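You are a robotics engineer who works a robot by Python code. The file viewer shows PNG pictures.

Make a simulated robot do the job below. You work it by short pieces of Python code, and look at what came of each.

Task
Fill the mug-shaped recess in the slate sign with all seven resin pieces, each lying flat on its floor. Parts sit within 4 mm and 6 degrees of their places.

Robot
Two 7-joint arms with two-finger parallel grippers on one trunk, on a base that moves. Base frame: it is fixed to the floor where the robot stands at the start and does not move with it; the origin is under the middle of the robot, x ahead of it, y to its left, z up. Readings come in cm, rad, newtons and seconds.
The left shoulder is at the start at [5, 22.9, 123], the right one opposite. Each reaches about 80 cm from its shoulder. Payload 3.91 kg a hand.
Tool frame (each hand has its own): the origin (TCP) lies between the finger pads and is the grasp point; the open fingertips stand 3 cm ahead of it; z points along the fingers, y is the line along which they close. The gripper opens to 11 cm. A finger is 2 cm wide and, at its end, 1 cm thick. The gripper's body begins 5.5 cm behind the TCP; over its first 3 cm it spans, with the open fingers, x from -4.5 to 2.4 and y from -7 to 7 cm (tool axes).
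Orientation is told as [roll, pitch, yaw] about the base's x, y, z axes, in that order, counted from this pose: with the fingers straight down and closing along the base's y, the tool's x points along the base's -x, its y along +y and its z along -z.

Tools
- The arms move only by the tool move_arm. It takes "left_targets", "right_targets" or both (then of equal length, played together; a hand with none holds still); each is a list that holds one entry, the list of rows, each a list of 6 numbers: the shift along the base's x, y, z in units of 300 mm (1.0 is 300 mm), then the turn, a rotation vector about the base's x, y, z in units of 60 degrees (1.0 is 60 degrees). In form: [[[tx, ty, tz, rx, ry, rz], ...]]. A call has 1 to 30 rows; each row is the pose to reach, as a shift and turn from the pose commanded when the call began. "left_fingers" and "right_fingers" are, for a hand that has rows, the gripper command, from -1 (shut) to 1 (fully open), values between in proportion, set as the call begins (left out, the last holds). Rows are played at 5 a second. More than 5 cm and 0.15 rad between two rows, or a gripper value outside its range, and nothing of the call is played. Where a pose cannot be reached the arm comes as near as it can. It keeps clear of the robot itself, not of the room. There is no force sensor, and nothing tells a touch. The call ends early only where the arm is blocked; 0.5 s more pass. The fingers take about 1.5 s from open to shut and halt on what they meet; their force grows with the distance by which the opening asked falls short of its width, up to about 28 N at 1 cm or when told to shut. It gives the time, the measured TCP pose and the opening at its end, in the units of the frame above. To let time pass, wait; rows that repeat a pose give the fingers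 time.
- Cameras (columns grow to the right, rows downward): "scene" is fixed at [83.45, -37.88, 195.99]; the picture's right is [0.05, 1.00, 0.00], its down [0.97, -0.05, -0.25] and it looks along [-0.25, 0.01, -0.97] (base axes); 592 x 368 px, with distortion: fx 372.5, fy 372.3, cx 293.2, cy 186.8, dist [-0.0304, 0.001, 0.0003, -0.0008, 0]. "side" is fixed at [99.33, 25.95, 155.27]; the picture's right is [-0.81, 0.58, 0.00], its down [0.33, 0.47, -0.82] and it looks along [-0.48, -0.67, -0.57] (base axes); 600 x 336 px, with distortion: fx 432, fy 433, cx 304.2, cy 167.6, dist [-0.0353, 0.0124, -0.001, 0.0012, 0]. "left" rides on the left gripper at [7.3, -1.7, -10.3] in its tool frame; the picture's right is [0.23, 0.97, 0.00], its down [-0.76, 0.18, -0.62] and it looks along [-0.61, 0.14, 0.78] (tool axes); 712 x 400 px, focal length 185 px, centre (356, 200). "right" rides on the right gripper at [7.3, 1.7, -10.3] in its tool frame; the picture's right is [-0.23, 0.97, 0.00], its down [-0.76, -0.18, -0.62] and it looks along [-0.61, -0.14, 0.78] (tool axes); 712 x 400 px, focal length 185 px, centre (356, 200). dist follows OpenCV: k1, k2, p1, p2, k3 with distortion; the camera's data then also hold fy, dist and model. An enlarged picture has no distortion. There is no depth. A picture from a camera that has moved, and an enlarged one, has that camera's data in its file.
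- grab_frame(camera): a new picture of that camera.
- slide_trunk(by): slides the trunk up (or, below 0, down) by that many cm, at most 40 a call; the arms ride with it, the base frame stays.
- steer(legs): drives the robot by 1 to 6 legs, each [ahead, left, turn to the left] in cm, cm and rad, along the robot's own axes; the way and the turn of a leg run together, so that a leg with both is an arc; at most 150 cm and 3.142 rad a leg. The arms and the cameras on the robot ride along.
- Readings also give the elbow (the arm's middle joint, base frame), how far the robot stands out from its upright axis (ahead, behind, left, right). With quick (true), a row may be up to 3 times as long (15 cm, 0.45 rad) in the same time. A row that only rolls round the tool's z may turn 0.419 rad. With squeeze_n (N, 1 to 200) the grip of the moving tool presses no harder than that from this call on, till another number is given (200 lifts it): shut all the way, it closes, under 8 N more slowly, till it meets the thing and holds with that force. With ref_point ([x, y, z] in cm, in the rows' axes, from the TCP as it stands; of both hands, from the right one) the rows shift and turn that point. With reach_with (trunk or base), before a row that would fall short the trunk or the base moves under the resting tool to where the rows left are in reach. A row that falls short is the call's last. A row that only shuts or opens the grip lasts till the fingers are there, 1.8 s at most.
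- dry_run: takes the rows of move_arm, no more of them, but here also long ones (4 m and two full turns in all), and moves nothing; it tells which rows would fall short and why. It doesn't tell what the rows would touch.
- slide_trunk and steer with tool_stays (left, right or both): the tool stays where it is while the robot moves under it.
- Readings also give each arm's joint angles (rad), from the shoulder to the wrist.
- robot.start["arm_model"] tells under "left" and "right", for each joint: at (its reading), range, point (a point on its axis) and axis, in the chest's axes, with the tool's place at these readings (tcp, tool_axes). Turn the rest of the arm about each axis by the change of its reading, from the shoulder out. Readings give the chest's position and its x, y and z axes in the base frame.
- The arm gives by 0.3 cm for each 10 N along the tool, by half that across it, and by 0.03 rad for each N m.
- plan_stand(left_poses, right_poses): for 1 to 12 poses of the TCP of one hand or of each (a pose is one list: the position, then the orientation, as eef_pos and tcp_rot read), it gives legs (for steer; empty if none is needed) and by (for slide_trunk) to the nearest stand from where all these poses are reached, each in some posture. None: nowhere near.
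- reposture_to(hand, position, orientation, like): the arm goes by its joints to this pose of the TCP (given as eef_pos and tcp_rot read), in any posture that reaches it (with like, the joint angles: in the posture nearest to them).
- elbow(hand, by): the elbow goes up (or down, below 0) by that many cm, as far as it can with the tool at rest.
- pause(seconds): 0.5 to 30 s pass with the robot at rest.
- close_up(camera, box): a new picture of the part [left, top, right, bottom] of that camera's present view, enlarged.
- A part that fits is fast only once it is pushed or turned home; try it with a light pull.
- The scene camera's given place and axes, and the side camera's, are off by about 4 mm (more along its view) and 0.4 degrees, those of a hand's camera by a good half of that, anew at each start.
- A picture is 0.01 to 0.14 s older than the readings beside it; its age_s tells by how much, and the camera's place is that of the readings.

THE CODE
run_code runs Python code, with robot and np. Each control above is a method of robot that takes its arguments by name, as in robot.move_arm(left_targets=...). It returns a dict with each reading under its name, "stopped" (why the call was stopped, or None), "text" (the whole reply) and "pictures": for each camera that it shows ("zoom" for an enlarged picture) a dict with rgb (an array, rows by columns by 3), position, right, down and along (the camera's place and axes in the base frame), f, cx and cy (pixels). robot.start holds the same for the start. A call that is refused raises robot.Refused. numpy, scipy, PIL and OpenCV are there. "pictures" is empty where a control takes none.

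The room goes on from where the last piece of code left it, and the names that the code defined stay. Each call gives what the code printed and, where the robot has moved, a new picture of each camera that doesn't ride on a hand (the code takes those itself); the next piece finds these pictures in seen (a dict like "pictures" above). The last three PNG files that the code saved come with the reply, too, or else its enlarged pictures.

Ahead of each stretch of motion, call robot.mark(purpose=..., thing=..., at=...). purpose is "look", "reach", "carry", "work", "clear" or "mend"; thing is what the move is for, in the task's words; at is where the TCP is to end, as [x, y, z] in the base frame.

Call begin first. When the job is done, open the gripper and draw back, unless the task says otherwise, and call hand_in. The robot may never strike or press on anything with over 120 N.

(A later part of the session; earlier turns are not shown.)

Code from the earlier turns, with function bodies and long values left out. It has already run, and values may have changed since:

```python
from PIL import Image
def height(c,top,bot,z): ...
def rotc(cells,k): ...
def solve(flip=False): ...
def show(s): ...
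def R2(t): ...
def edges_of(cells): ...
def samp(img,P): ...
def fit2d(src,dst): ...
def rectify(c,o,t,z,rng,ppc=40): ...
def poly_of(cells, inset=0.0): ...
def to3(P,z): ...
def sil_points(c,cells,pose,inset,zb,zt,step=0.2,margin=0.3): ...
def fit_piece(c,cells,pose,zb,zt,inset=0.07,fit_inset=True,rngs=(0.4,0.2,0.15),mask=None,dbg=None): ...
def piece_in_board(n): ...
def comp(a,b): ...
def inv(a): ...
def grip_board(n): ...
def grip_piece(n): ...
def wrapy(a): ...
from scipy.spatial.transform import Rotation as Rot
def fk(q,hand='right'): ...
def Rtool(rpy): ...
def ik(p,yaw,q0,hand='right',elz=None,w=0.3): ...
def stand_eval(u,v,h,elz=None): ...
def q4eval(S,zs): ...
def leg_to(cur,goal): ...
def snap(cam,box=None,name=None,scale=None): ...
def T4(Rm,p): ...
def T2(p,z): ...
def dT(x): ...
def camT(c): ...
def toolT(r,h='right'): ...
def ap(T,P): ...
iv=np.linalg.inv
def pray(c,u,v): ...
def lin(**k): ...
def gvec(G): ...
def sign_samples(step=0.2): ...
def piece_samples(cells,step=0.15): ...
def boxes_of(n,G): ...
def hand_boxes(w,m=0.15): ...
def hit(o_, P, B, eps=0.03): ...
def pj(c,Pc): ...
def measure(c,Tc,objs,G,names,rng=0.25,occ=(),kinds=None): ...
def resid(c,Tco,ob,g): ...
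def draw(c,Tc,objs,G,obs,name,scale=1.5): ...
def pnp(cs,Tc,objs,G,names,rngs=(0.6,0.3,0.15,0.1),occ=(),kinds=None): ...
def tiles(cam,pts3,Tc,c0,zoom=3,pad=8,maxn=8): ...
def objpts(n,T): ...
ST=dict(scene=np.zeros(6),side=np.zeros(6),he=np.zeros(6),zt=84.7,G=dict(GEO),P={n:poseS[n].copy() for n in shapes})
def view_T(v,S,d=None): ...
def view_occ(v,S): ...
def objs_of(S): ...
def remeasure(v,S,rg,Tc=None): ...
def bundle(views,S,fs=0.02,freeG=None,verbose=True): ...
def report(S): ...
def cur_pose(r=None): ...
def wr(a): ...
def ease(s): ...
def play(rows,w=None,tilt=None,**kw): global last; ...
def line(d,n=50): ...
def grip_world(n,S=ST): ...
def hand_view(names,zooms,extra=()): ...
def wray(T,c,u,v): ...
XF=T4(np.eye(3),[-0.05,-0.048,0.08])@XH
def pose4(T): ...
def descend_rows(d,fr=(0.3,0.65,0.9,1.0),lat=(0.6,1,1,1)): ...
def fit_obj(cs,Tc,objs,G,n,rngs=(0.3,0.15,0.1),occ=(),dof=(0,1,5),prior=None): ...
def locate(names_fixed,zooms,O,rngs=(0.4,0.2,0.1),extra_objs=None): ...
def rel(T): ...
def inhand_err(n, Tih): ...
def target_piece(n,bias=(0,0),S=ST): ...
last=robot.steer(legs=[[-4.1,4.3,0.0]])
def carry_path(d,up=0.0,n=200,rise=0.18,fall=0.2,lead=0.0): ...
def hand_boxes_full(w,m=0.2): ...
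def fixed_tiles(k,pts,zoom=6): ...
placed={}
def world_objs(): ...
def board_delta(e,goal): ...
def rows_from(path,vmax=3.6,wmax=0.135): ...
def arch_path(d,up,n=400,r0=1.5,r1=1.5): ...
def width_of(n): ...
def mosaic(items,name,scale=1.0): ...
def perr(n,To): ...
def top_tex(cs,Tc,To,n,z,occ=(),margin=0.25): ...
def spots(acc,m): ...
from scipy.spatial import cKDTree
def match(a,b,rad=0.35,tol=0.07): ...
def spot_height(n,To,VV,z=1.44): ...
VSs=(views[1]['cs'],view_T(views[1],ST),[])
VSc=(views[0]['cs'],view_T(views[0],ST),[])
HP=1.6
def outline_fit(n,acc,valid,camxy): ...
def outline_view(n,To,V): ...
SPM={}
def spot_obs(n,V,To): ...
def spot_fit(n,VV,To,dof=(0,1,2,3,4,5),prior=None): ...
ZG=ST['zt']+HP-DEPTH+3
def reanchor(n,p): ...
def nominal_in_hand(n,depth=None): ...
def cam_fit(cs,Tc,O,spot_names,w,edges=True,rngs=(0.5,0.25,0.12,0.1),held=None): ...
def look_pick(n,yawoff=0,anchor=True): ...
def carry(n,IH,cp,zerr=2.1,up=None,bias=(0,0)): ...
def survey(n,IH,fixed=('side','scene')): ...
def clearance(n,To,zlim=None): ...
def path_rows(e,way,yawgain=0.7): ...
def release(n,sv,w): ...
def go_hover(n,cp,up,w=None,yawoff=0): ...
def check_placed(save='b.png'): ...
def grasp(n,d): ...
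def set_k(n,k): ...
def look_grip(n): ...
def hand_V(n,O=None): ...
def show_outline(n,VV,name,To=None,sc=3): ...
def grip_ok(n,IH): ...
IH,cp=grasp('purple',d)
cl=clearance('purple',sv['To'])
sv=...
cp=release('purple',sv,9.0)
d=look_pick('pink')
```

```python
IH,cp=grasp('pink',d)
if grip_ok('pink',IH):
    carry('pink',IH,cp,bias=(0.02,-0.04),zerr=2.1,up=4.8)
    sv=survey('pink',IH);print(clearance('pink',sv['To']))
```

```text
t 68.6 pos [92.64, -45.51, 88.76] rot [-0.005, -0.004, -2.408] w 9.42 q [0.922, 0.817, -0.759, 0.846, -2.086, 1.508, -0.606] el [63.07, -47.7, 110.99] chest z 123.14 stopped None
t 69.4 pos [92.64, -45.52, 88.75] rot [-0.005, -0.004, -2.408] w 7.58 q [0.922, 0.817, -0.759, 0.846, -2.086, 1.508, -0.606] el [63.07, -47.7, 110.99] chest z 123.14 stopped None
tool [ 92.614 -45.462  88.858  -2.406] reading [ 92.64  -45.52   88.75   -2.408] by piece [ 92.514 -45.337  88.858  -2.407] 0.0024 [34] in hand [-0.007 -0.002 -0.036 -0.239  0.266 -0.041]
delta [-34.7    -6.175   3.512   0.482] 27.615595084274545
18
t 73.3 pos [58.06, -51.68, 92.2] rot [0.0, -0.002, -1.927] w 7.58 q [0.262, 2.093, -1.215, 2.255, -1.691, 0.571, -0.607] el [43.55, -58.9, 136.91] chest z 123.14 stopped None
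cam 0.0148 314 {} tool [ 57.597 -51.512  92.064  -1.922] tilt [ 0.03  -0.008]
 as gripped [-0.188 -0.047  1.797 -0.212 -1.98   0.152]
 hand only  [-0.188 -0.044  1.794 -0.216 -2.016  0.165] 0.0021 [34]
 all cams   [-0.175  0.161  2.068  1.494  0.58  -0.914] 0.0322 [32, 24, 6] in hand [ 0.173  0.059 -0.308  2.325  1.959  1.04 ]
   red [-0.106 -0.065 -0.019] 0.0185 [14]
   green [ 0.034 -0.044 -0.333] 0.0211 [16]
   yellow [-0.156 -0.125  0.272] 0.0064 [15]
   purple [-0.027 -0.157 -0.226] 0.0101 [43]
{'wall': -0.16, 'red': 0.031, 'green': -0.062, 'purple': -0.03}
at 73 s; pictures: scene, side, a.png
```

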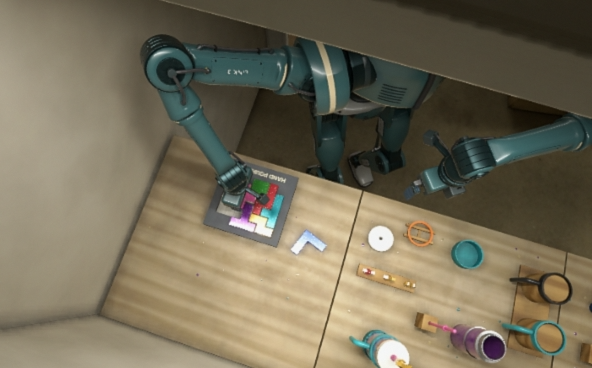

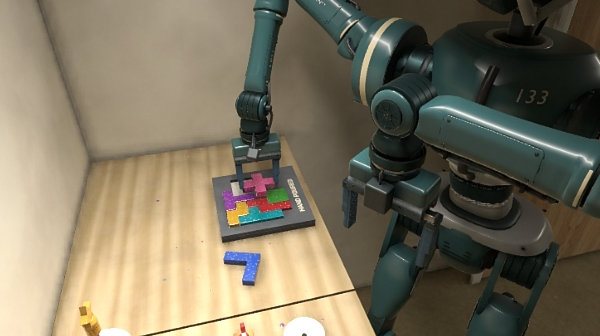

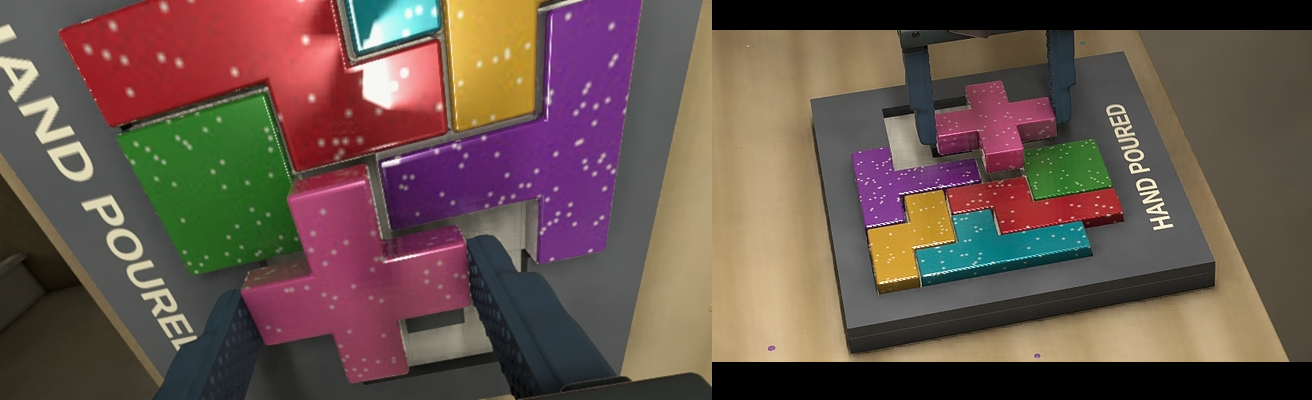

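```python
def refresh_placed(skip=()):
    O=world_objs();rp=ap(O['sign'],np.array([[x,y,1.] for x in(0,15.6) for y in(0,18.2)]));cs_,T_=fixed_tiles('side',rp,zoom=5)
    for m in placed:
        if m in skip: continue
        To,e,k=spot_fit(m,[(cs_,T_,[])],target_piece(m),dof=(0,1,5))
        if k[0]>=10 and e<0.01: placed[m]=To
        print('   side:',m,perr(m,To)[[0,1,5]],e,k)
def survey(n,IH,fixed=('side','scene')):
    refresh_placed()
    O=world_objs();O.pop(n);c0=snap('right');T0=camT(c0)@dT(ST['he']);w=last['right_grip_width']
    cs=tiles('right',objpts('sign',O['sign']),T0,c0,zoom=2.6)+tiles('right',objpts(n,T0@iv(XF)@IH),T0,c0,zoom=4,pad=12)
    Tv,e,ne,ns=cam_fit(cs,T0,O,list(placed),w,held=(n,IH),edges=False,rngs=(0.2,0.1))
    Tv,e,ne,ns=cam_fit(cs,Tv,O,list(placed),w,held=(n,IH),rngs=(0.1,0.08));Tt=Tv@iv(XF);cp,tl=pose4(Tt);print('cam',e,ne,ns,'tool',cp,'tilt',tl)
    Tg=target_piece(n);gp=np.array([*grip_piece(n)[:2],0.]);Ts_=O['sign']
    def err(To): return np.concatenate([Ts_[:3,:3].T@(ap(To,gp)-ap(Tg,gp)),np.degrees(Ts_[:3,:3].T@Rot.from_matrix(To[:3,:3]@Tg[:3,:3].T).as_rotvec())])
    VH=(cs,Tv,[(Tt,hand_boxes(w,0.15))]);print(' as gripped',err(Tt@IH))
    Th_,e,k=spot_fit(n,[VH],Tt@IH,prior=[0,0,0.03,0.2,0.2,0]);print(' hand only ',err(Th_),e,k)
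    VV=[VH]+[(*fixed_tiles(k_,objpts(n,Th_)),[(Tt,hand_boxes(w,0.1))]) for k_ in fixed]
    To,e,k=spot_fit(n,VV,Th_);print(' all cams  ',err(To),e,k,'in hand',inhand_err(n,iv(Tt)@To))
    sd=snap('side',[205,160,322,245]);hd=snap('right',[216,40,496,220])
    M=Image.new('RGB',(1312,400));M.paste(Image.fromarray(hd['rgb']),(0,0));M.paste(Image.fromarray(sd['rgb']),(712,30));M.save('a.png')
    return dict(To=To,Tt=Tt,err=err(To),IH=iv(Tt)@To,cp=cp,e=e)
sv=survey('pink',IH);print(clearance('pink',sv['To']))
```

```text
side: teal [0.024 0.04  0.323] 0.0011 [24]
   side: red [-0.038  0.063 -0.135] 0.0017 [24]
   side: green [-0.021  0.004 -0.181] 0.0025 [34]
   side: yellow [-0.024  0.015  0.07 ] 0.0085 [23]
   side: purple [ 0.066 -0.049 -0.008] 0.0034 [43]
cam 0.0023 370 {'teal': 8, 'red': 22, 'green': 33, 'yellow': 15, 'purple': 43} tool [ 57.831 -51.44   92.364  -1.926] tilt [-0.002 -0.004]
 as gripped [-0.116  0.118  2.095  0.035 -0.145 -0.069]
 hand only  [-0.117  0.121  2.092  0.025 -0.171 -0.059] 0.0021 [34]
 all cams   [-0.116  0.131  2.114  0.109 -0.16  -0.085] 0.0039 [34, 34, 7] in hand [ 0.005 -0.002 -0.055 -0.254  0.34  -0.025]
{'wall': -0.047, 'red': 0.079, 'green': 0.014, 'purple': -0.027}
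at 73 s; pictures: a.png
```

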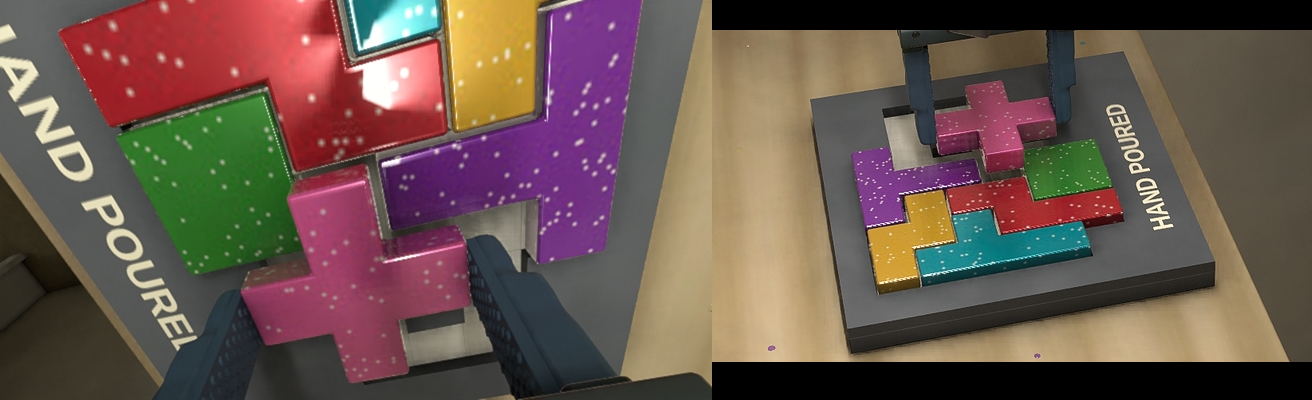

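```python
play(path_rows(sv['err'],[(-0.025,0.01,1.95),(-0.025,0.01,1.62),(-0.025,0.015,1.26),(-0.025,0.02,1.03)],0.3))
sv=survey('pink',sv['IH']);cl=clearance('pink',sv['To']);print(cl)
```

```text
t 74.4 pos [57.91, -51.78, 91.24] rot [0.0, -0.002, -1.927] w 7.58 q [0.253, 2.059, -1.223, 2.232, -1.728, 0.562, -0.583] el [44.03, -59.5, 135.73] chest z 123.14 stopped None
   side: teal [0.024 0.04  0.323] 0.0011 [24]
   side: red [-0.038  0.062 -0.139] 0.0014 [24]
   side: green [-0.021  0.004 -0.183] 0.0025 [34]
   side: yellow [-0.024  0.015  0.061] 0.0085 [23]
   side: purple [ 0.066 -0.049 -0.008] 0.0033 [43]
cam 0.0022 385 {'teal': 6, 'red': 23, 'green': 34, 'yellow': 15, 'purple': 43} tool [ 57.896 -51.633  91.298  -1.926] tilt [-0.001 -0.004]
 as gripped [ 0.013 -0.027  1.048  0.112 -0.189 -0.095]
 hand only  [ 0.013 -0.037  1.026  0.033 -0.204 -0.07 ] 0.0021 [34]
 all cams   [ 0.01  -0.048  1.015  0.034 -0.184 -0.083] 0.0045 [34, 34, 7] in hand [-0.014 -0.005 -0.022 -0.249  0.262 -0.038]
{'wall': 0.022, 'red': 0.256, 'green': 0.186, 'purple': 0.151}
at 74 s; pictures: scene, side, a.png
```

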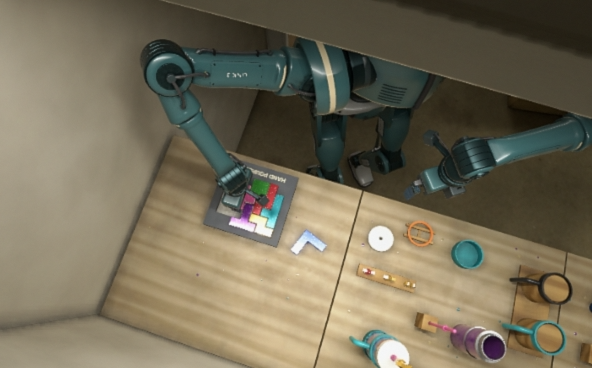

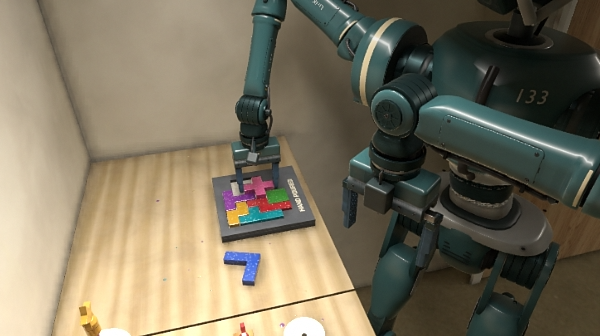

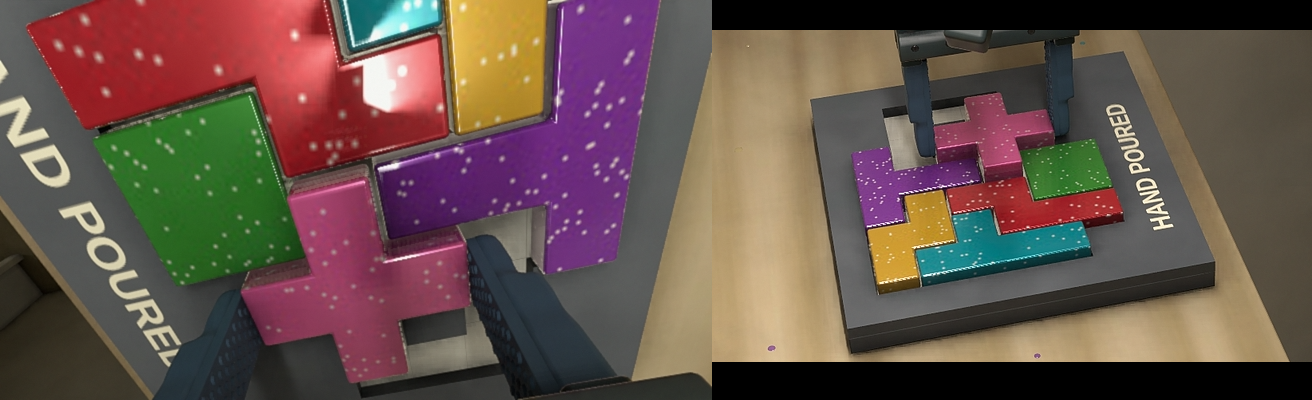

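```python
e=sv['err'].copy();e[1]=-0.042
play(path_rows(e,[(-0.005,0.02,0.93),(-0.01,0.025,0.76),(-0.01,0.025,0.5),(-0.02,0.03,0.2),(-0.025,0.03,0.02)],0.3))
sv=survey('pink',sv['IH']);cl=clearance('pink',sv['To']);print(cl)
```

```text
t 75.7 pos [57.97, -51.75, 90.4] rot [0.0, -0.002, -1.927] w 7.58 q [0.246, 2.03, -1.23, 2.22, -1.768, 0.56, -0.552] el [44.34, -59.59, 134.96] chest z 123.14 stopped None
   side: teal [0.024 0.04  0.323] 0.0011 [24]
   side: red [-0.039  0.062 -0.134] 0.0015 [24]
   side: green [-0.021  0.004 -0.183] 0.0024 [34]
   side: yellow [-0.024  0.015  0.055] 0.0084 [23]
   side: purple [ 0.06  -0.043 -0.091] 0.0034 [43]
cam 0.0021 314 {'teal': 6, 'red': 23, 'green': 34, 'yellow': 15, 'purple': 43} tool [ 57.892 -51.559  90.432  -1.926] tilt [-0.001 -0.004]
 as gripped [-0.02   0.019  0.148  0.021 -0.172 -0.115]
 hand only  [-0.016  0.031  0.161  0.027 -0.204 -0.1  ] 0.0022 [34]
 all cams   [-0.02   0.027  0.155  0.011 -0.176 -0.113] 0.0032 [34, 34, 7] in hand [-0.006 -0.005 -0.029 -0.253  0.253 -0.04 ]
{'wall': 0.048, 'red': 0.182, 'green': 0.116, 'purple': 0.09}
at 76 s; pictures: scene, side, a.png
```

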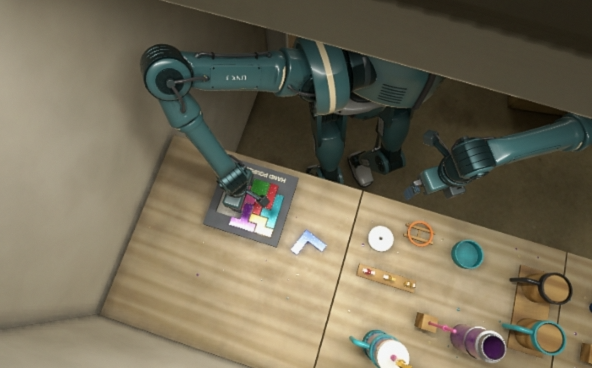

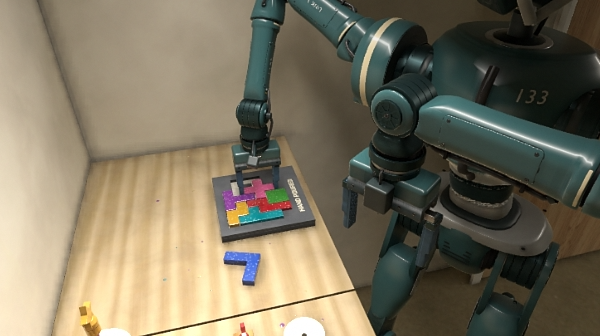

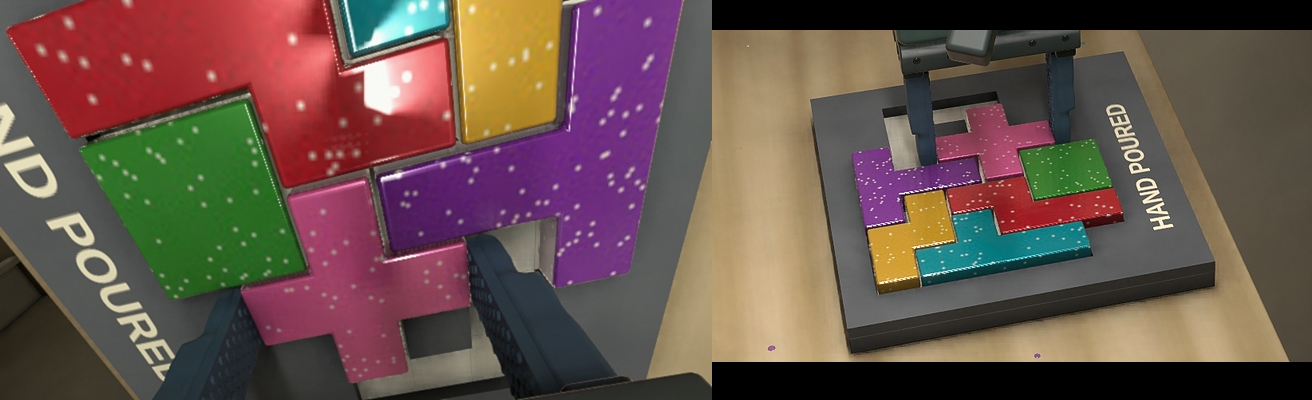

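```python
cp=sv['cp'].copy()
robot.mark(purpose='clear',thing='pink resin piece',at=[float(cp[0]),float(cp[1]),float(cp[2]+2.2)])
play([np.array([0,0,-0.1,0])],w=8.8);placed['pink']=target_piece('pink')
play([np.array([0,0,z,0]) for z in(0.7,1.8,2.4)]);cp[2]+=2.3
go_hover('blue',cp,0.5)
d=look_pick('blue');check_placed()
show_outline('blue',[hand_V('blue')],'c.png',sc=2)
```

```text
t 76.4 pos [57.82, -51.78, 90.25] rot [0.0, -0.001, -1.922] w 8.8 q [0.244, 2.026, -1.232, 2.215, -1.77, 0.557, -0.559] el [44.67, -59.62, 134.97] chest z 123.15 stopped None
t 77.4 pos [57.85, -51.74, 92.65] rot [0.0, -0.001, -1.922] w 8.8 q [0.262, 2.105, -1.211, 2.257, -1.676, 0.569, -0.627] el [43.44, -59.42, 137.03] chest z 123.14 stopped None
delta [14.126 16.712 -1.638 -1.929] -110.54988533217924
19
t 81.5 pos [72.1, -35.05, 91.1] rot [0.001, -0.009, 2.431] w 4.26 q [0.45, 1.237, -0.733, 2.033, -1.95, 1.482, 1.635] el [52.57, -57.57, 113.36] chest z 123.14 stopped None
cam 0.0244 131 {'blue': 14} vs reading [ 0.46   0.005 -0.727] | piece 0.0127 [14] outline vs map [-0.067 -0.002] -0.83 0.13 0.007 187
tool [ 72.079 -34.778  90.702   2.452] [-0.    -0.059] d [-0.02  -0.034 -1.808  0.007]
side sign shift [ 0.082 -0.032] 0.002; scene sign shift [-0.014 -0.001] 0.007; 
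  teal [ 0.01   0.019 -0.02  -0.369  0.278  0.276] 0.0129 [7, 10]
  red [-0.043  0.055 -0.006 -0.001 -0.008 -0.085] 0.003 [20, 8]
  green [-0.026 -0.007 -0.009  0.015  0.04  -0.154] 0.0097 [34, 19]
  yellow [-0.082 -0.084 -0.297 -1.833  0.319  0.129] 0.0106 [3, 20]
    flat: [-0.036  0.001  0.     0.     0.     0.015] 0.0099 [19]
  purple [-0.002 -0.179 -0.535 -1.009 -0.525  0.058] 0.0639 [4, 26]
    flat: [ 0.048 -0.056  0.     0.     0.    -0.086] 0.0056 [25]
  pink [-0.033  0.034 -0.007 -0.017  0.031  0.065] 0.0022 [26, 6]
0.0033 [13]
at 82 s; pictures: scene, side, a.png, b.png, c.png
```

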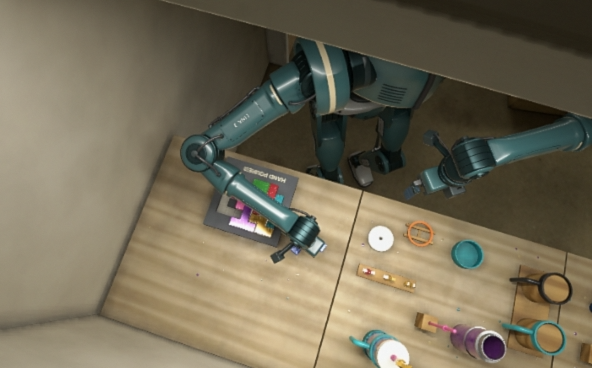

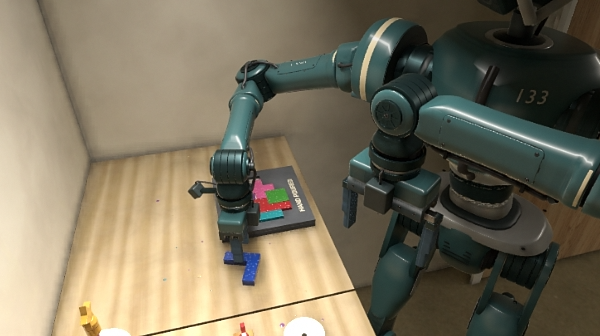

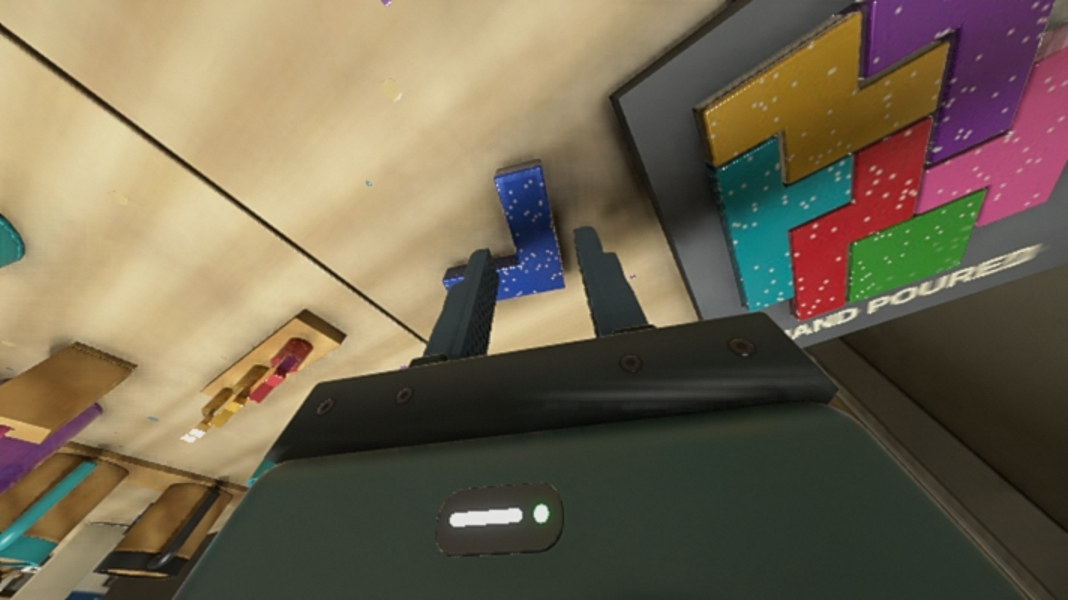

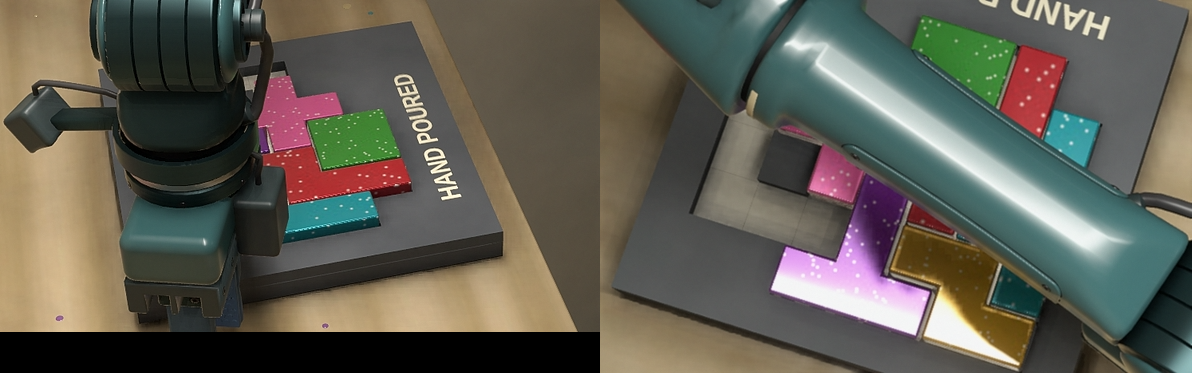

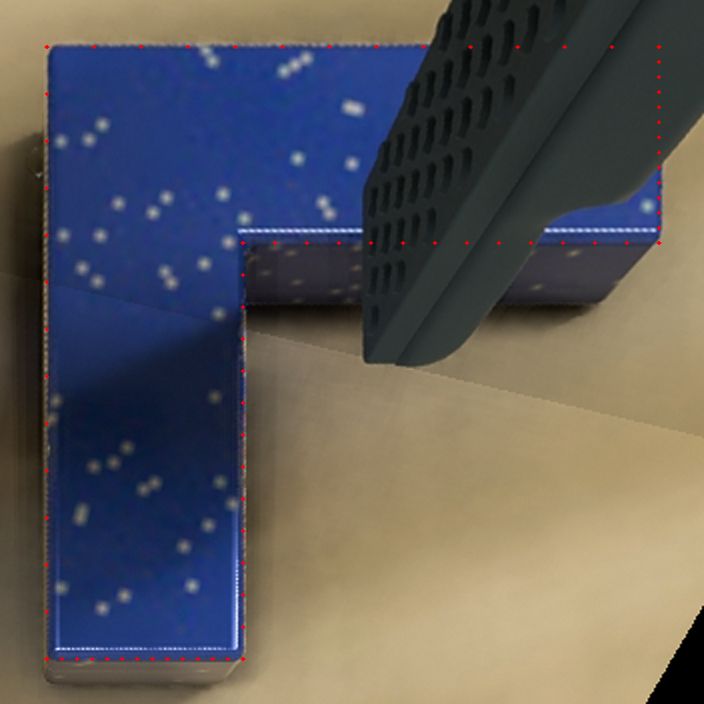

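```python
def flat(T,z): return T2(np.array([T[0,3],T[1,3],np.arctan2(T[1,0],T[0,0])]),z)
O=world_objs();c0=snap('right');T0=camT(c0)@dT(ST['he']);w=last['right_grip_width']
cs=tiles('right',objpts('blue',O['blue']),T0,c0,zoom=5,pad=12)+tiles('right',objpts('sign',O['sign']),T0,c0,zoom=3)
Tv,e,ne,ns=cam_fit(cs,T0,O,['blue']+list(placed),w,edges=False,rngs=(0.2,0.1,0.1));print(e,ns,Tv[:3,3]-T0[:3,3])
V=(cs,Tv,[(Tv@iv(XF),hand_boxes(w,0.15))]);To,e2,k2=spot_fit('blue',[V],O['blue'],dof=(0,1,5));print(e2,k2,rel(iv(O['blue'])@To))
cp,tl=pose4(Tv@iv(XF));print(cp,tl)
# richer speckle map: side view (no glare) plus this view
Ts_,e3,k3=spot_fit('blue',[VSs],O['blue'],dof=(0,1,5));sp_s=spots(*top_tex(*VSs[:2],Ts_,'blue',HP));sp_h=spots(*top_tex(cs,Tv,To,'blue',HP,V[2]))
dd,j=cKDTree(sp_h).query(sp_s);print(e3,k3,len(sp_s),len(sp_h),np.mean(sp_h[j[dd<0.08]]-sp_s[dd<0.08],0),np.std(sp_h[j[dd<0.08]]-sp_s[dd<0.08],0))
SPM_old=SPM['blue'].copy();SPM['blue']=np.concatenate([sp_h,sp_s[dd>0.15]])
p,x,e3,k3=outline_view('blue',To,V);print('outline',x[:2],np.degrees(x[2]),x[3],e3,k3)
show_outline('blue',[V,VSc],'a.png',sc=2.5)
g=comp(np.array([To[0,3],To[1,3],np.arctan2(To[1,0],To[0,0])]),grip_piece('blue'))
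d=np.array([g[0]-cp[0],g[1]-cp[1],ZG-cp[2],wr(g[2]-cp[3])]);print(d)
```

```text
0.0031 {'blue': 13, 'teal': 24, 'red': 22, 'green': 34, 'yellow': 22, 'purple': 17, 'pink': 20} [-0.078  0.189  0.091]
0.0038 [13] [ 0.006 -0.001  0.     0.     0.     0.029]
[ 72.034 -34.835  91.135   2.433] [ 0.001 -0.008]
0.0039 [25] 44 34 [ 0.001 -0.002] [0.004 0.006]
outline [0.004 0.017] -0.03601988286723951 0.08157001261847997 0.005976983852544547 188
0.0001 [34]
0.0052 [25]
[-0.011 -0.015 -2.241 -0.005]
at 82 s; pictures: a.png
```

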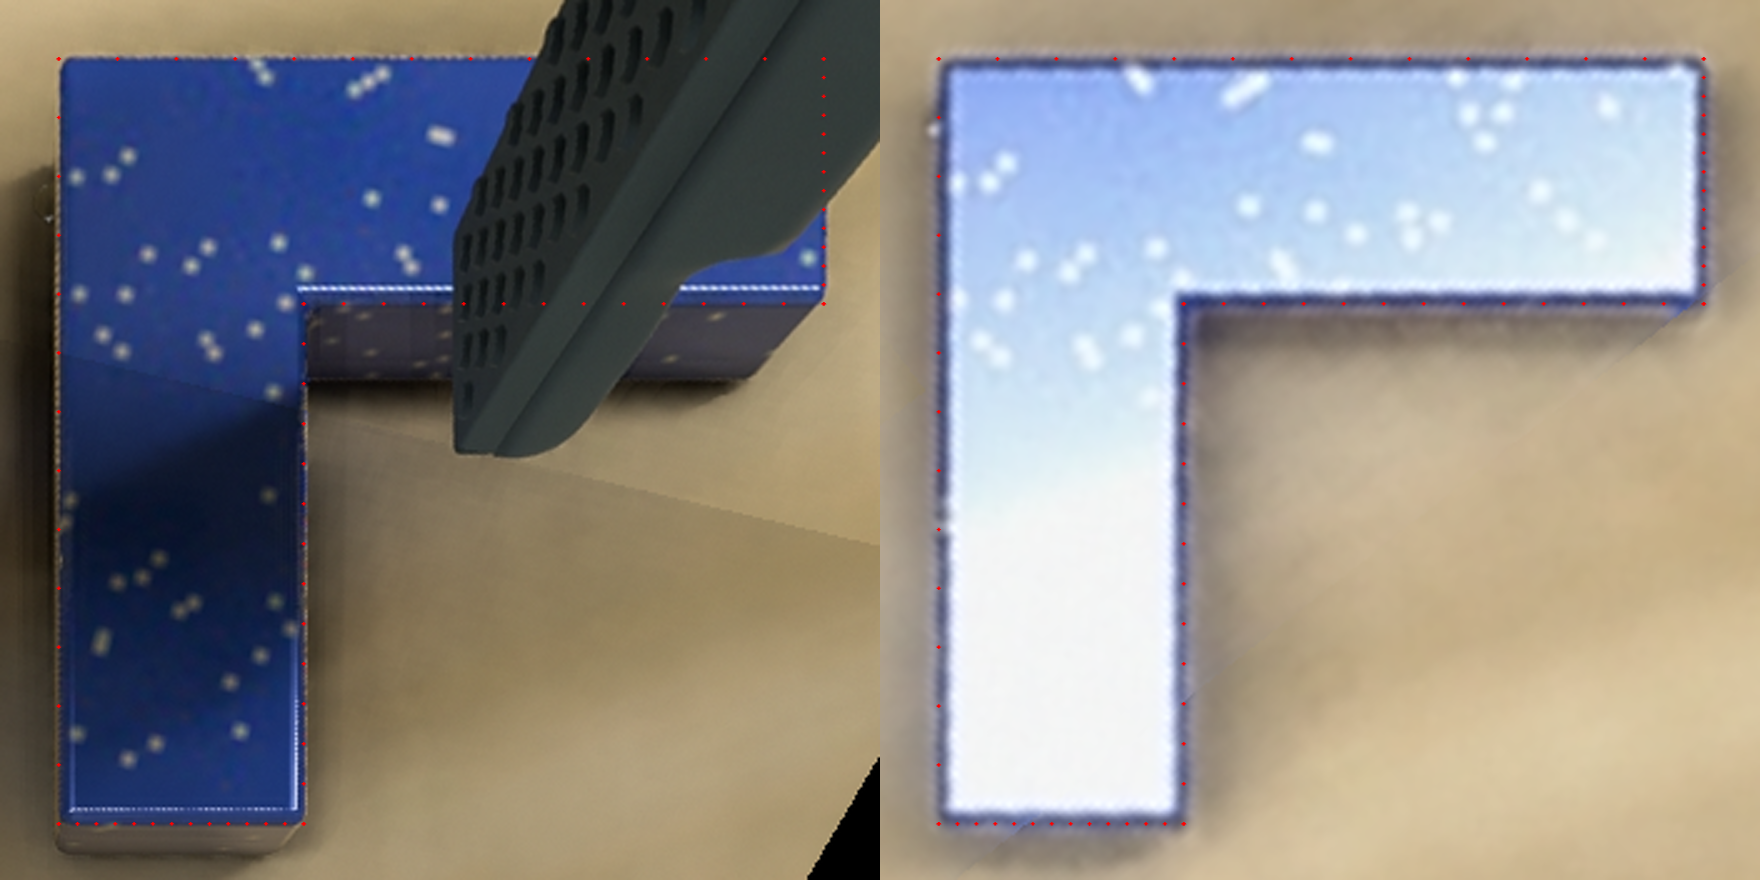

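```python
reanchor('blue',p);d[2]+=0.02;d[3]*=0.5
IH,cp=grasp('blue',d)
if grip_ok('blue',IH):
    carry('blue',IH,cp,bias=(0.0,-0.02),zerr=2.1,up=4.8)
    sv=survey('blue',IH);print(clearance('blue',sv['To']))
```

```text
t 82.8 pos [71.95, -35.06, 88.79] rot [0.001, -0.009, 2.433] w 4.26 q [0.417, 1.215, -0.757, 1.998, -1.993, 1.435, 1.625] el [52.81, -57.47, 112.57] chest z 123.14 stopped None
t 83.5 pos [71.95, -35.05, 88.78] rot [0.001, -0.009, 2.433] w 2.45 q [0.417, 1.215, -0.757, 1.998, -1.993, 1.435, 1.625] el [52.81, -57.47, 112.57] chest z 123.14 stopped None
tool [ 71.914 -34.963  88.826   2.433] reading [ 71.95  -35.05   88.78    2.433] by piece [ 71.992 -34.812  88.826   2.432] 0.0022 [25] in hand [ 0.065 -0.005 -0.068 -0.022  0.349  0.3  ]
delta [-10.062 -20.945   3.512   1.932] 110.67171682078333
21
t 88.0 pos [62.08, -55.94, 92.24] rot [0.003, -0.005, -1.923] w 2.41 q [0.344, 2.025, -1.201, 2.04, -1.471, 0.677, -0.887] el [43.7, -59.89, 134.63] chest z 123.11 stopped None
   side: teal [0.024 0.04  0.322] 0.0012 [24]
   side: red [-0.038  0.062 -0.142] 0.0013 [24]
   side: green [-0.02   0.004 -0.17 ] 0.0019 [34]
   side: yellow [-0.023  0.014  0.033] 0.0026 [22]
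   side: purple [ 0.06  -0.042 -0.096] 0.0033 [43]
   side: pink [-0.03   0.045  0.08 ] 0.0022 [34]
cam 0.0028 211 {'red': 24, 'green': 34, 'purple': 42, 'pink': 32} tool [ 61.957 -55.773  92.333  -1.923] tilt [ 0.002 -0.007]
 as gripped [ 0.06   0.139  2.095 -0.06  -0.119 -0.241]
 hand only  [ 0.06   0.14   2.099 -0.054 -0.122 -0.203] 0.0016 [24]
 all cams   [ 0.055  0.147  2.113  0.1    0.028 -0.253] 0.0059 [24, 35, 9] in hand [ 0.07  -0.008 -0.086  0.126  0.509  0.311]
{'wall': -0.088, 'purple': -0.04, 'pink': 0.018}
at 88 s; pictures: scene, side, a.png
```

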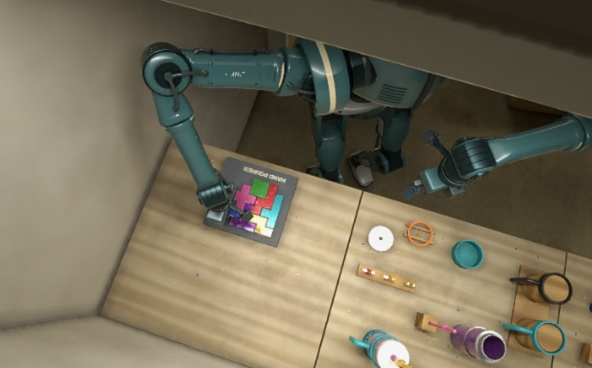

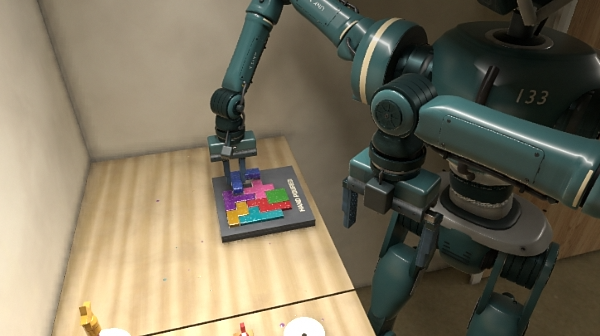

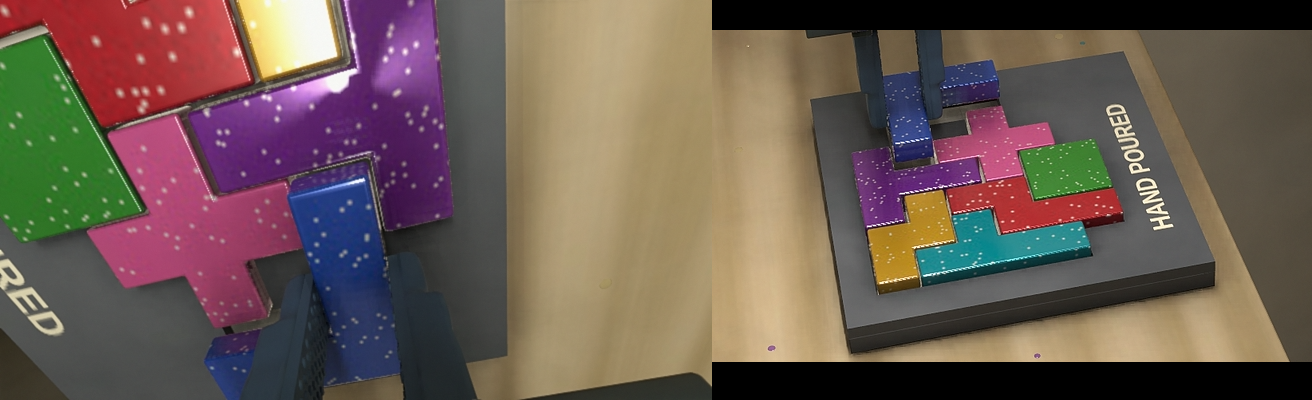

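```python
e=sv['err'].copy();e[:2]=[0.058,0.142]
play(path_rows(e,[(0.015,0.025,1.95),(0.015,0.025,1.62),(0.015,0.025,1.26),(0.015,0.025,1.03)],0.5))
sv=survey('blue',sv['IH']);cl=clearance('blue',sv['To']);print(cl)
```

```text
t 89.2 pos [61.79, -56.0, 91.11] rot [0.003, -0.004, -1.925] w 2.41 q [0.33, 1.997, -1.213, 2.025, -1.499, 0.654, -0.869] el [43.78, -60.2, 134.14] chest z 123.11 stopped None
   side: teal [0.024 0.04  0.323] 0.0011 [24]
   side: red [-0.038  0.063 -0.138] 0.0013 [24]
   side: green [-0.02   0.004 -0.166] 0.0019 [34]
   side: yellow [-0.023  0.014  0.029] 0.0027 [22]
   side: purple [ 0.06  -0.043 -0.093] 0.003 [43]
   side: pink [-0.03   0.044  0.075] 0.0021 [34]
cam 0.0029 210 {'red': 22, 'green': 34, 'purple': 42, 'pink': 32} tool [ 61.814 -55.861  91.193  -1.924] tilt [ 0.001 -0.007]
 as gripped [-0.05   0.016  0.972  0.121  0.048 -0.334]
 hand only  [-0.045  0.007  0.956 -0.048 -0.108 -0.272] 0.0015 [24]
 all cams   [-0.047  0.022  0.988  0.2    0.051 -0.333] 0.0061 [24, 34, 8] in hand [ 0.075 -0.005 -0.102  0.129  0.588  0.309]
{'wall': 0.006, 'purple': 0.082, 'pink': 0.134}
at 89 s; pictures: scene, side, a.png
```

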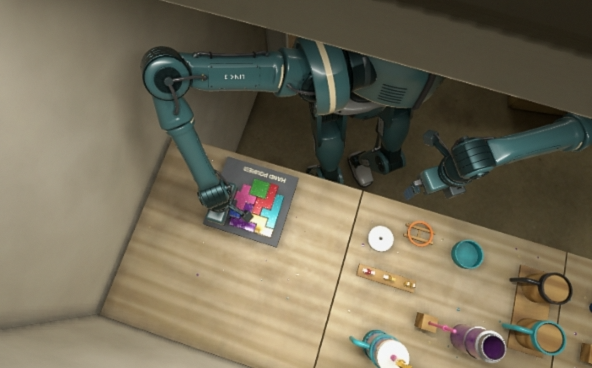

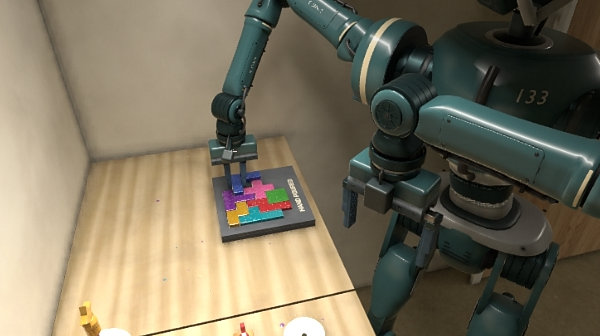

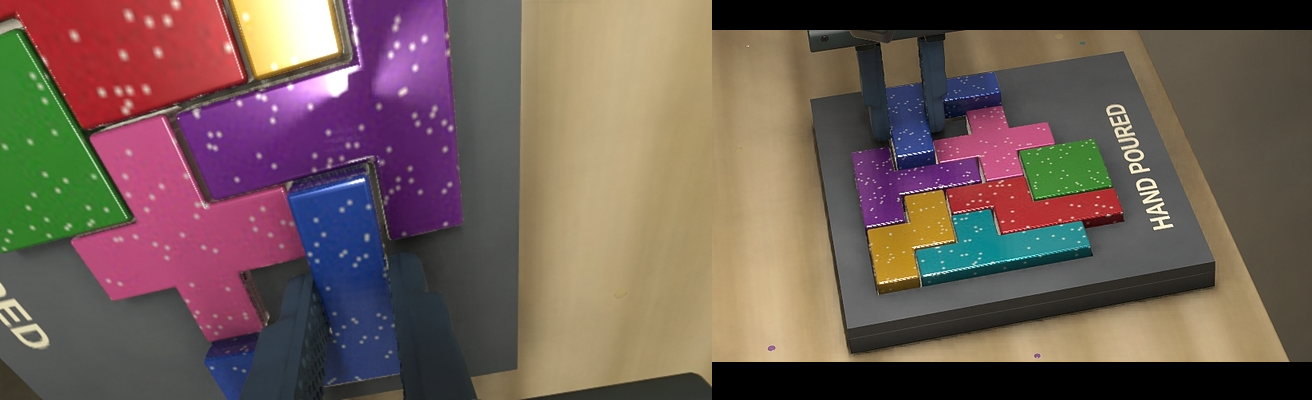

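```python
e=sv['err'].copy();e[:3]=[-0.046,0.012,0.965];e[5]=-0.3
play(path_rows(e,[(-0.012,0.005,0.9),(-0.012,0.005,0.72),(-0.012,0.005,0.48)],0.5))
sv=survey('blue',sv['IH']);cl=clearance('blue',sv['To']);print(cl)
if sv['err'][2]<0.62 and np.abs(sv['err'][3:5]).max()<1 and sv['e']<0.006:
    e=sv['err'];play(path_rows(e,[(e[0]*.7,e[1]*.7,0.25),(e[0]*.5,e[1]*.5,0.07)],0.0))
    sv=survey('blue',sv['IH']);print(clearance('blue',sv['To']))
```

```text
t 90.4 pos [61.9, -56.18, 90.76] rot [0.0, -0.006, -1.917] w 2.41 q [0.326, 1.984, -1.215, 2.016, -1.508, 0.651, -0.873] el [44.24, -60.24, 133.37] chest z 123.11 stopped None
   side: teal [0.024 0.04  0.324] 0.0011 [24]
   side: red [-0.038  0.063 -0.136] 0.0013 [24]
   side: green [-0.02   0.004 -0.167] 0.002 [34]
   side: yellow [-0.023  0.014  0.029] 0.0028 [22]
   side: purple [ 0.06  -0.043 -0.093] 0.0029 [42]
   side: pink [-0.03   0.044  0.074] 0.0021 [34]
cam 0.0027 186 {'red': 21, 'green': 34, 'purple': 42, 'pink': 34} tool [ 61.903 -55.914  90.794  -1.916] tilt [ 0.002 -0.007]
 as gripped [0.055 0.002 0.589 0.167 0.031 0.146]
 hand only  [ 0.058 -0.012  0.558 -0.08  -0.169  0.213] 0.0017 [24]
 all cams   [0.055 0.018 0.62  0.082 0.062 0.135] 0.0058 [23, 35, 9] in hand [ 0.092 -0.005 -0.133  0.16   0.502  0.321]
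{'wall': 0.011, 'purple': 0.086, 'pink': 0.188}
at 90 s; pictures: scene, side, a.png
```

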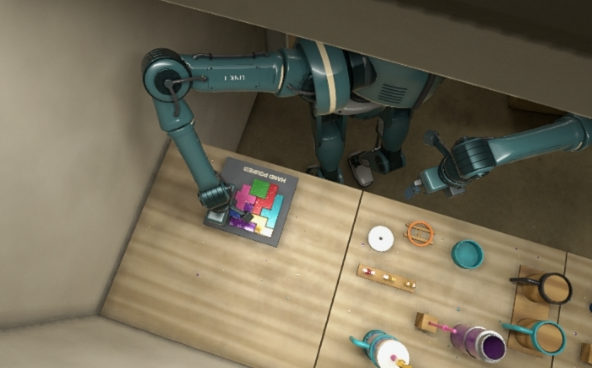

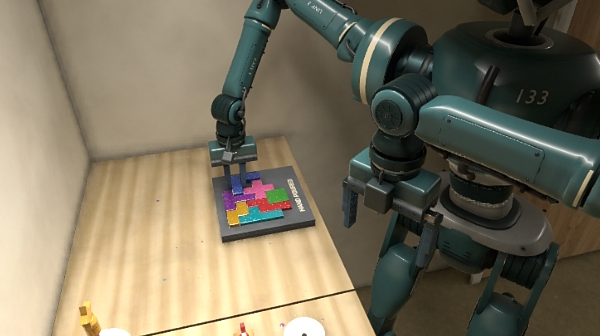

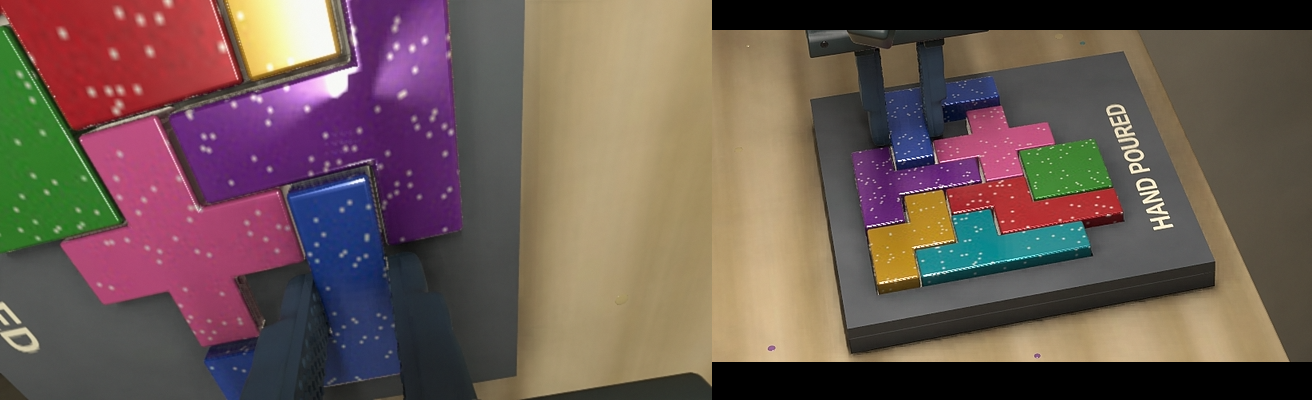

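```python
e=sv['err'].copy();e[:3]=[0.056,0.0,0.57]
play(path_rows(e,[(0.04,0,0.4),(0.03,0,0.18),(0.03,0,0.05)],0.0))
sv=survey('blue',sv['IH']);print(clearance('blue',sv['To']))
```

```text
t 91.1 pos [61.89, -56.04, 90.17] rot [0.0, -0.004, -1.917] w 2.41 q [0.321, 1.97, -1.218, 2.007, -1.52, 0.644, -0.864] el [44.53, -60.52, 133.45] chest z 123.11 stopped None
   side: teal [0.024 0.04  0.324] 0.0011 [24]
   side: red [-0.038  0.062 -0.137] 0.0013 [24]
   side: green [-0.02   0.004 -0.169] 0.0019 [34]
   side: yellow [-0.024  0.015  0.064] 0.0086 [23]
   side: purple [ 0.059 -0.043 -0.096] 0.0029 [42]
   side: pink [-0.03   0.044  0.072] 0.0022 [34]
cam 0.0028 174 {'red': 21, 'green': 34, 'purple': 42, 'pink': 34} tool [ 61.905 -55.91   90.268  -1.916] tilt [ 0.001 -0.006]
 as gripped [0.052 0.026 0.094 0.139 0.112 0.143]
 hand only  [ 0.056 -0.004  0.033 -0.012 -0.097  0.229] 0.0017 [24]
 all cams   [ 0.048 -0.01   0.024  0.11   0.054  0.179] 0.0064 [24, 34, 9] in hand [ 0.056 -0.011 -0.062  0.103  0.472  0.285]
{'wall': 0.015, 'purple': 0.114, 'pink': 0.218}
at 91 s; pictures: scene, side, a.png
```

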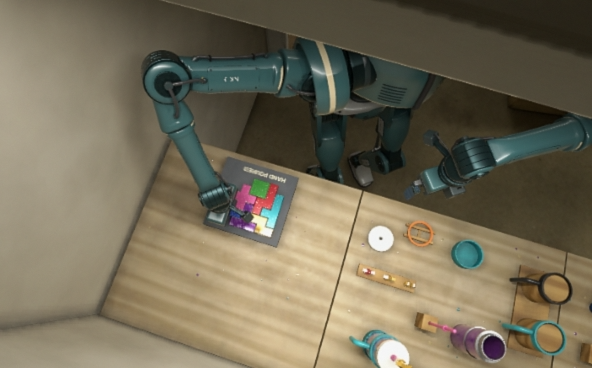

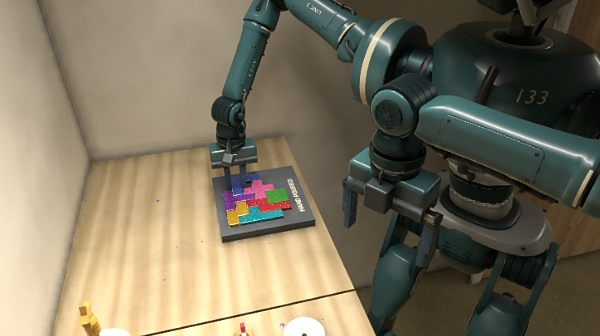

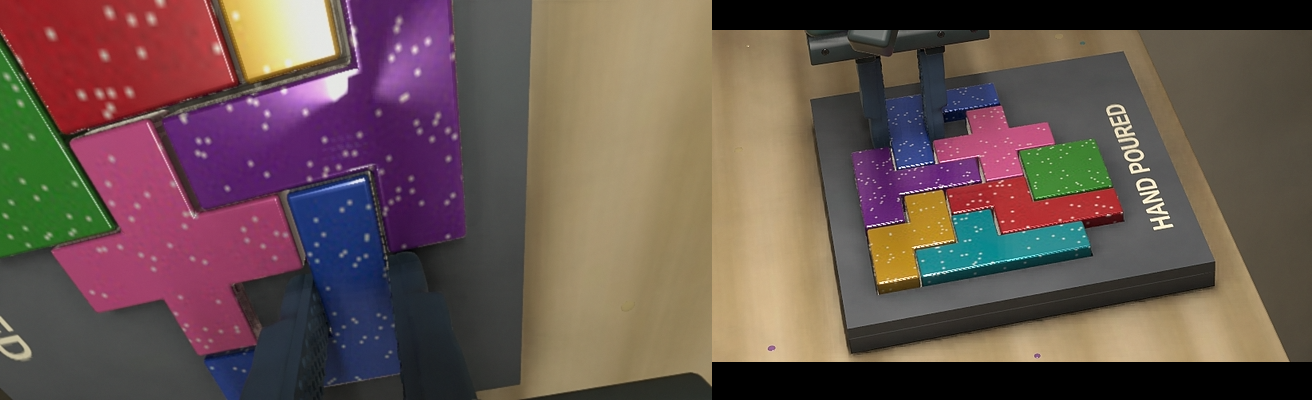

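```python
cp=sv['cp'].copy();end=np.array([52.0,-63.0,101.0])
robot.mark(purpose='clear',thing='blue resin piece',at=[float(x) for x in end])
play([np.zeros(4)],w=3.6);placed['blue']=target_piece('blue')
play([np.array([0,0,z,0]) for z in(0.7,1.9,3.0)]);cp[2]+=3.0
d=np.array([*(end-cp[:3]),0.0])
play(rows_from(arch_path(d,d[2],r0=d[2])),w=11)
check_placed(save=None)
snap('side',[205,160,322,245],'a.png',2);snap('scene',[197,152,310,252],'b.png',2)
O=world_objs();a=fixed_tiles('side',objpts('sign',O['sign']),zoom=5);b=fixed_tiles('scene',objpts('sign',O['sign']),zoom=5)
for n in placed: print(n,'top over floor',spot_height(n,target_piece(n),[(*a,[]),(*b,[])],z=HP))
s0=robot.start['pictures']['scene']['rgb'];s1=snap('scene')['rgb']
Image.fromarray(np.concatenate([s0,s1],1)).save('c.png')
```

```text
t 91.7 pos [61.88, -56.04, 90.18] rot [0.0, -0.004, -1.917] w 3.6 q [0.321, 1.97, -1.218, 2.007, -1.518, 0.644, -0.866] el [44.53, -60.52, 133.45] chest z 123.11 stopped None
t 92.7 pos [62.04, -55.87, 93.17] rot [0.002, -0.004, -1.917] w 3.6 q [0.351, 2.049, -1.194, 2.053, -1.445, 0.684, -0.913] el [42.97, -59.49, 135.33] chest z 123.11 stopped None
t 95.0 pos [52.06, -63.06, 100.8] rot [0.002, -0.006, -1.917] w 10.99 q [0.656, 2.442, -1.527, 2.087, -1.15, 0.766, -1.485] el [31.37, -55.81, 140.8] chest z 123.02 stopped None
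side sign shift [-0.082  0.024] 0.003; scene sign shift [-0.04  -0.009] 0.003; 
  teal [ 0.015  0.026 -0.01  -0.039  0.023  0.309] 0.0049 [24, 22]
  red [-0.046  0.05  -0.01   0.006  0.016 -0.149] 0.0034 [24, 24]
  green [-0.026 -0.007 -0.008  0.     0.023 -0.136] 0.0025 [34, 34]
  yellow [-0.034 -0.005 -0.016 -0.045  0.14  -0.023] 0.0085 [23, 12]
  purple [ 0.053 -0.058 -0.011  0.005  0.059 -0.116] 0.0057 [43, 28]
  pink [-0.035  0.03  -0.01  -0.024  0.04   0.1  ] 0.0021 [34, 34]
  blue [ 0.055 -0.012 -0.01  -0.037 -0.038  0.049] 0.003 [45, 44]
teal top over floor (22, 1.594, 0.004, 0.017)
red top over floor (23, 1.591, 0.002, 0.016)
green top over floor (35, 1.593, 0.003, 0.011)
yellow top over floor (12, 1.597, 0.004, 0.013)
purple top over floor (31, 1.594, 0.012, 0.013)
pink top over floor (34, 1.591, 0.002, 0.009)
blue top over floor (45, 1.592, 0.003, 0.007)
at 95 s; pictures: scene, side, a.png, b.png, c.png
```

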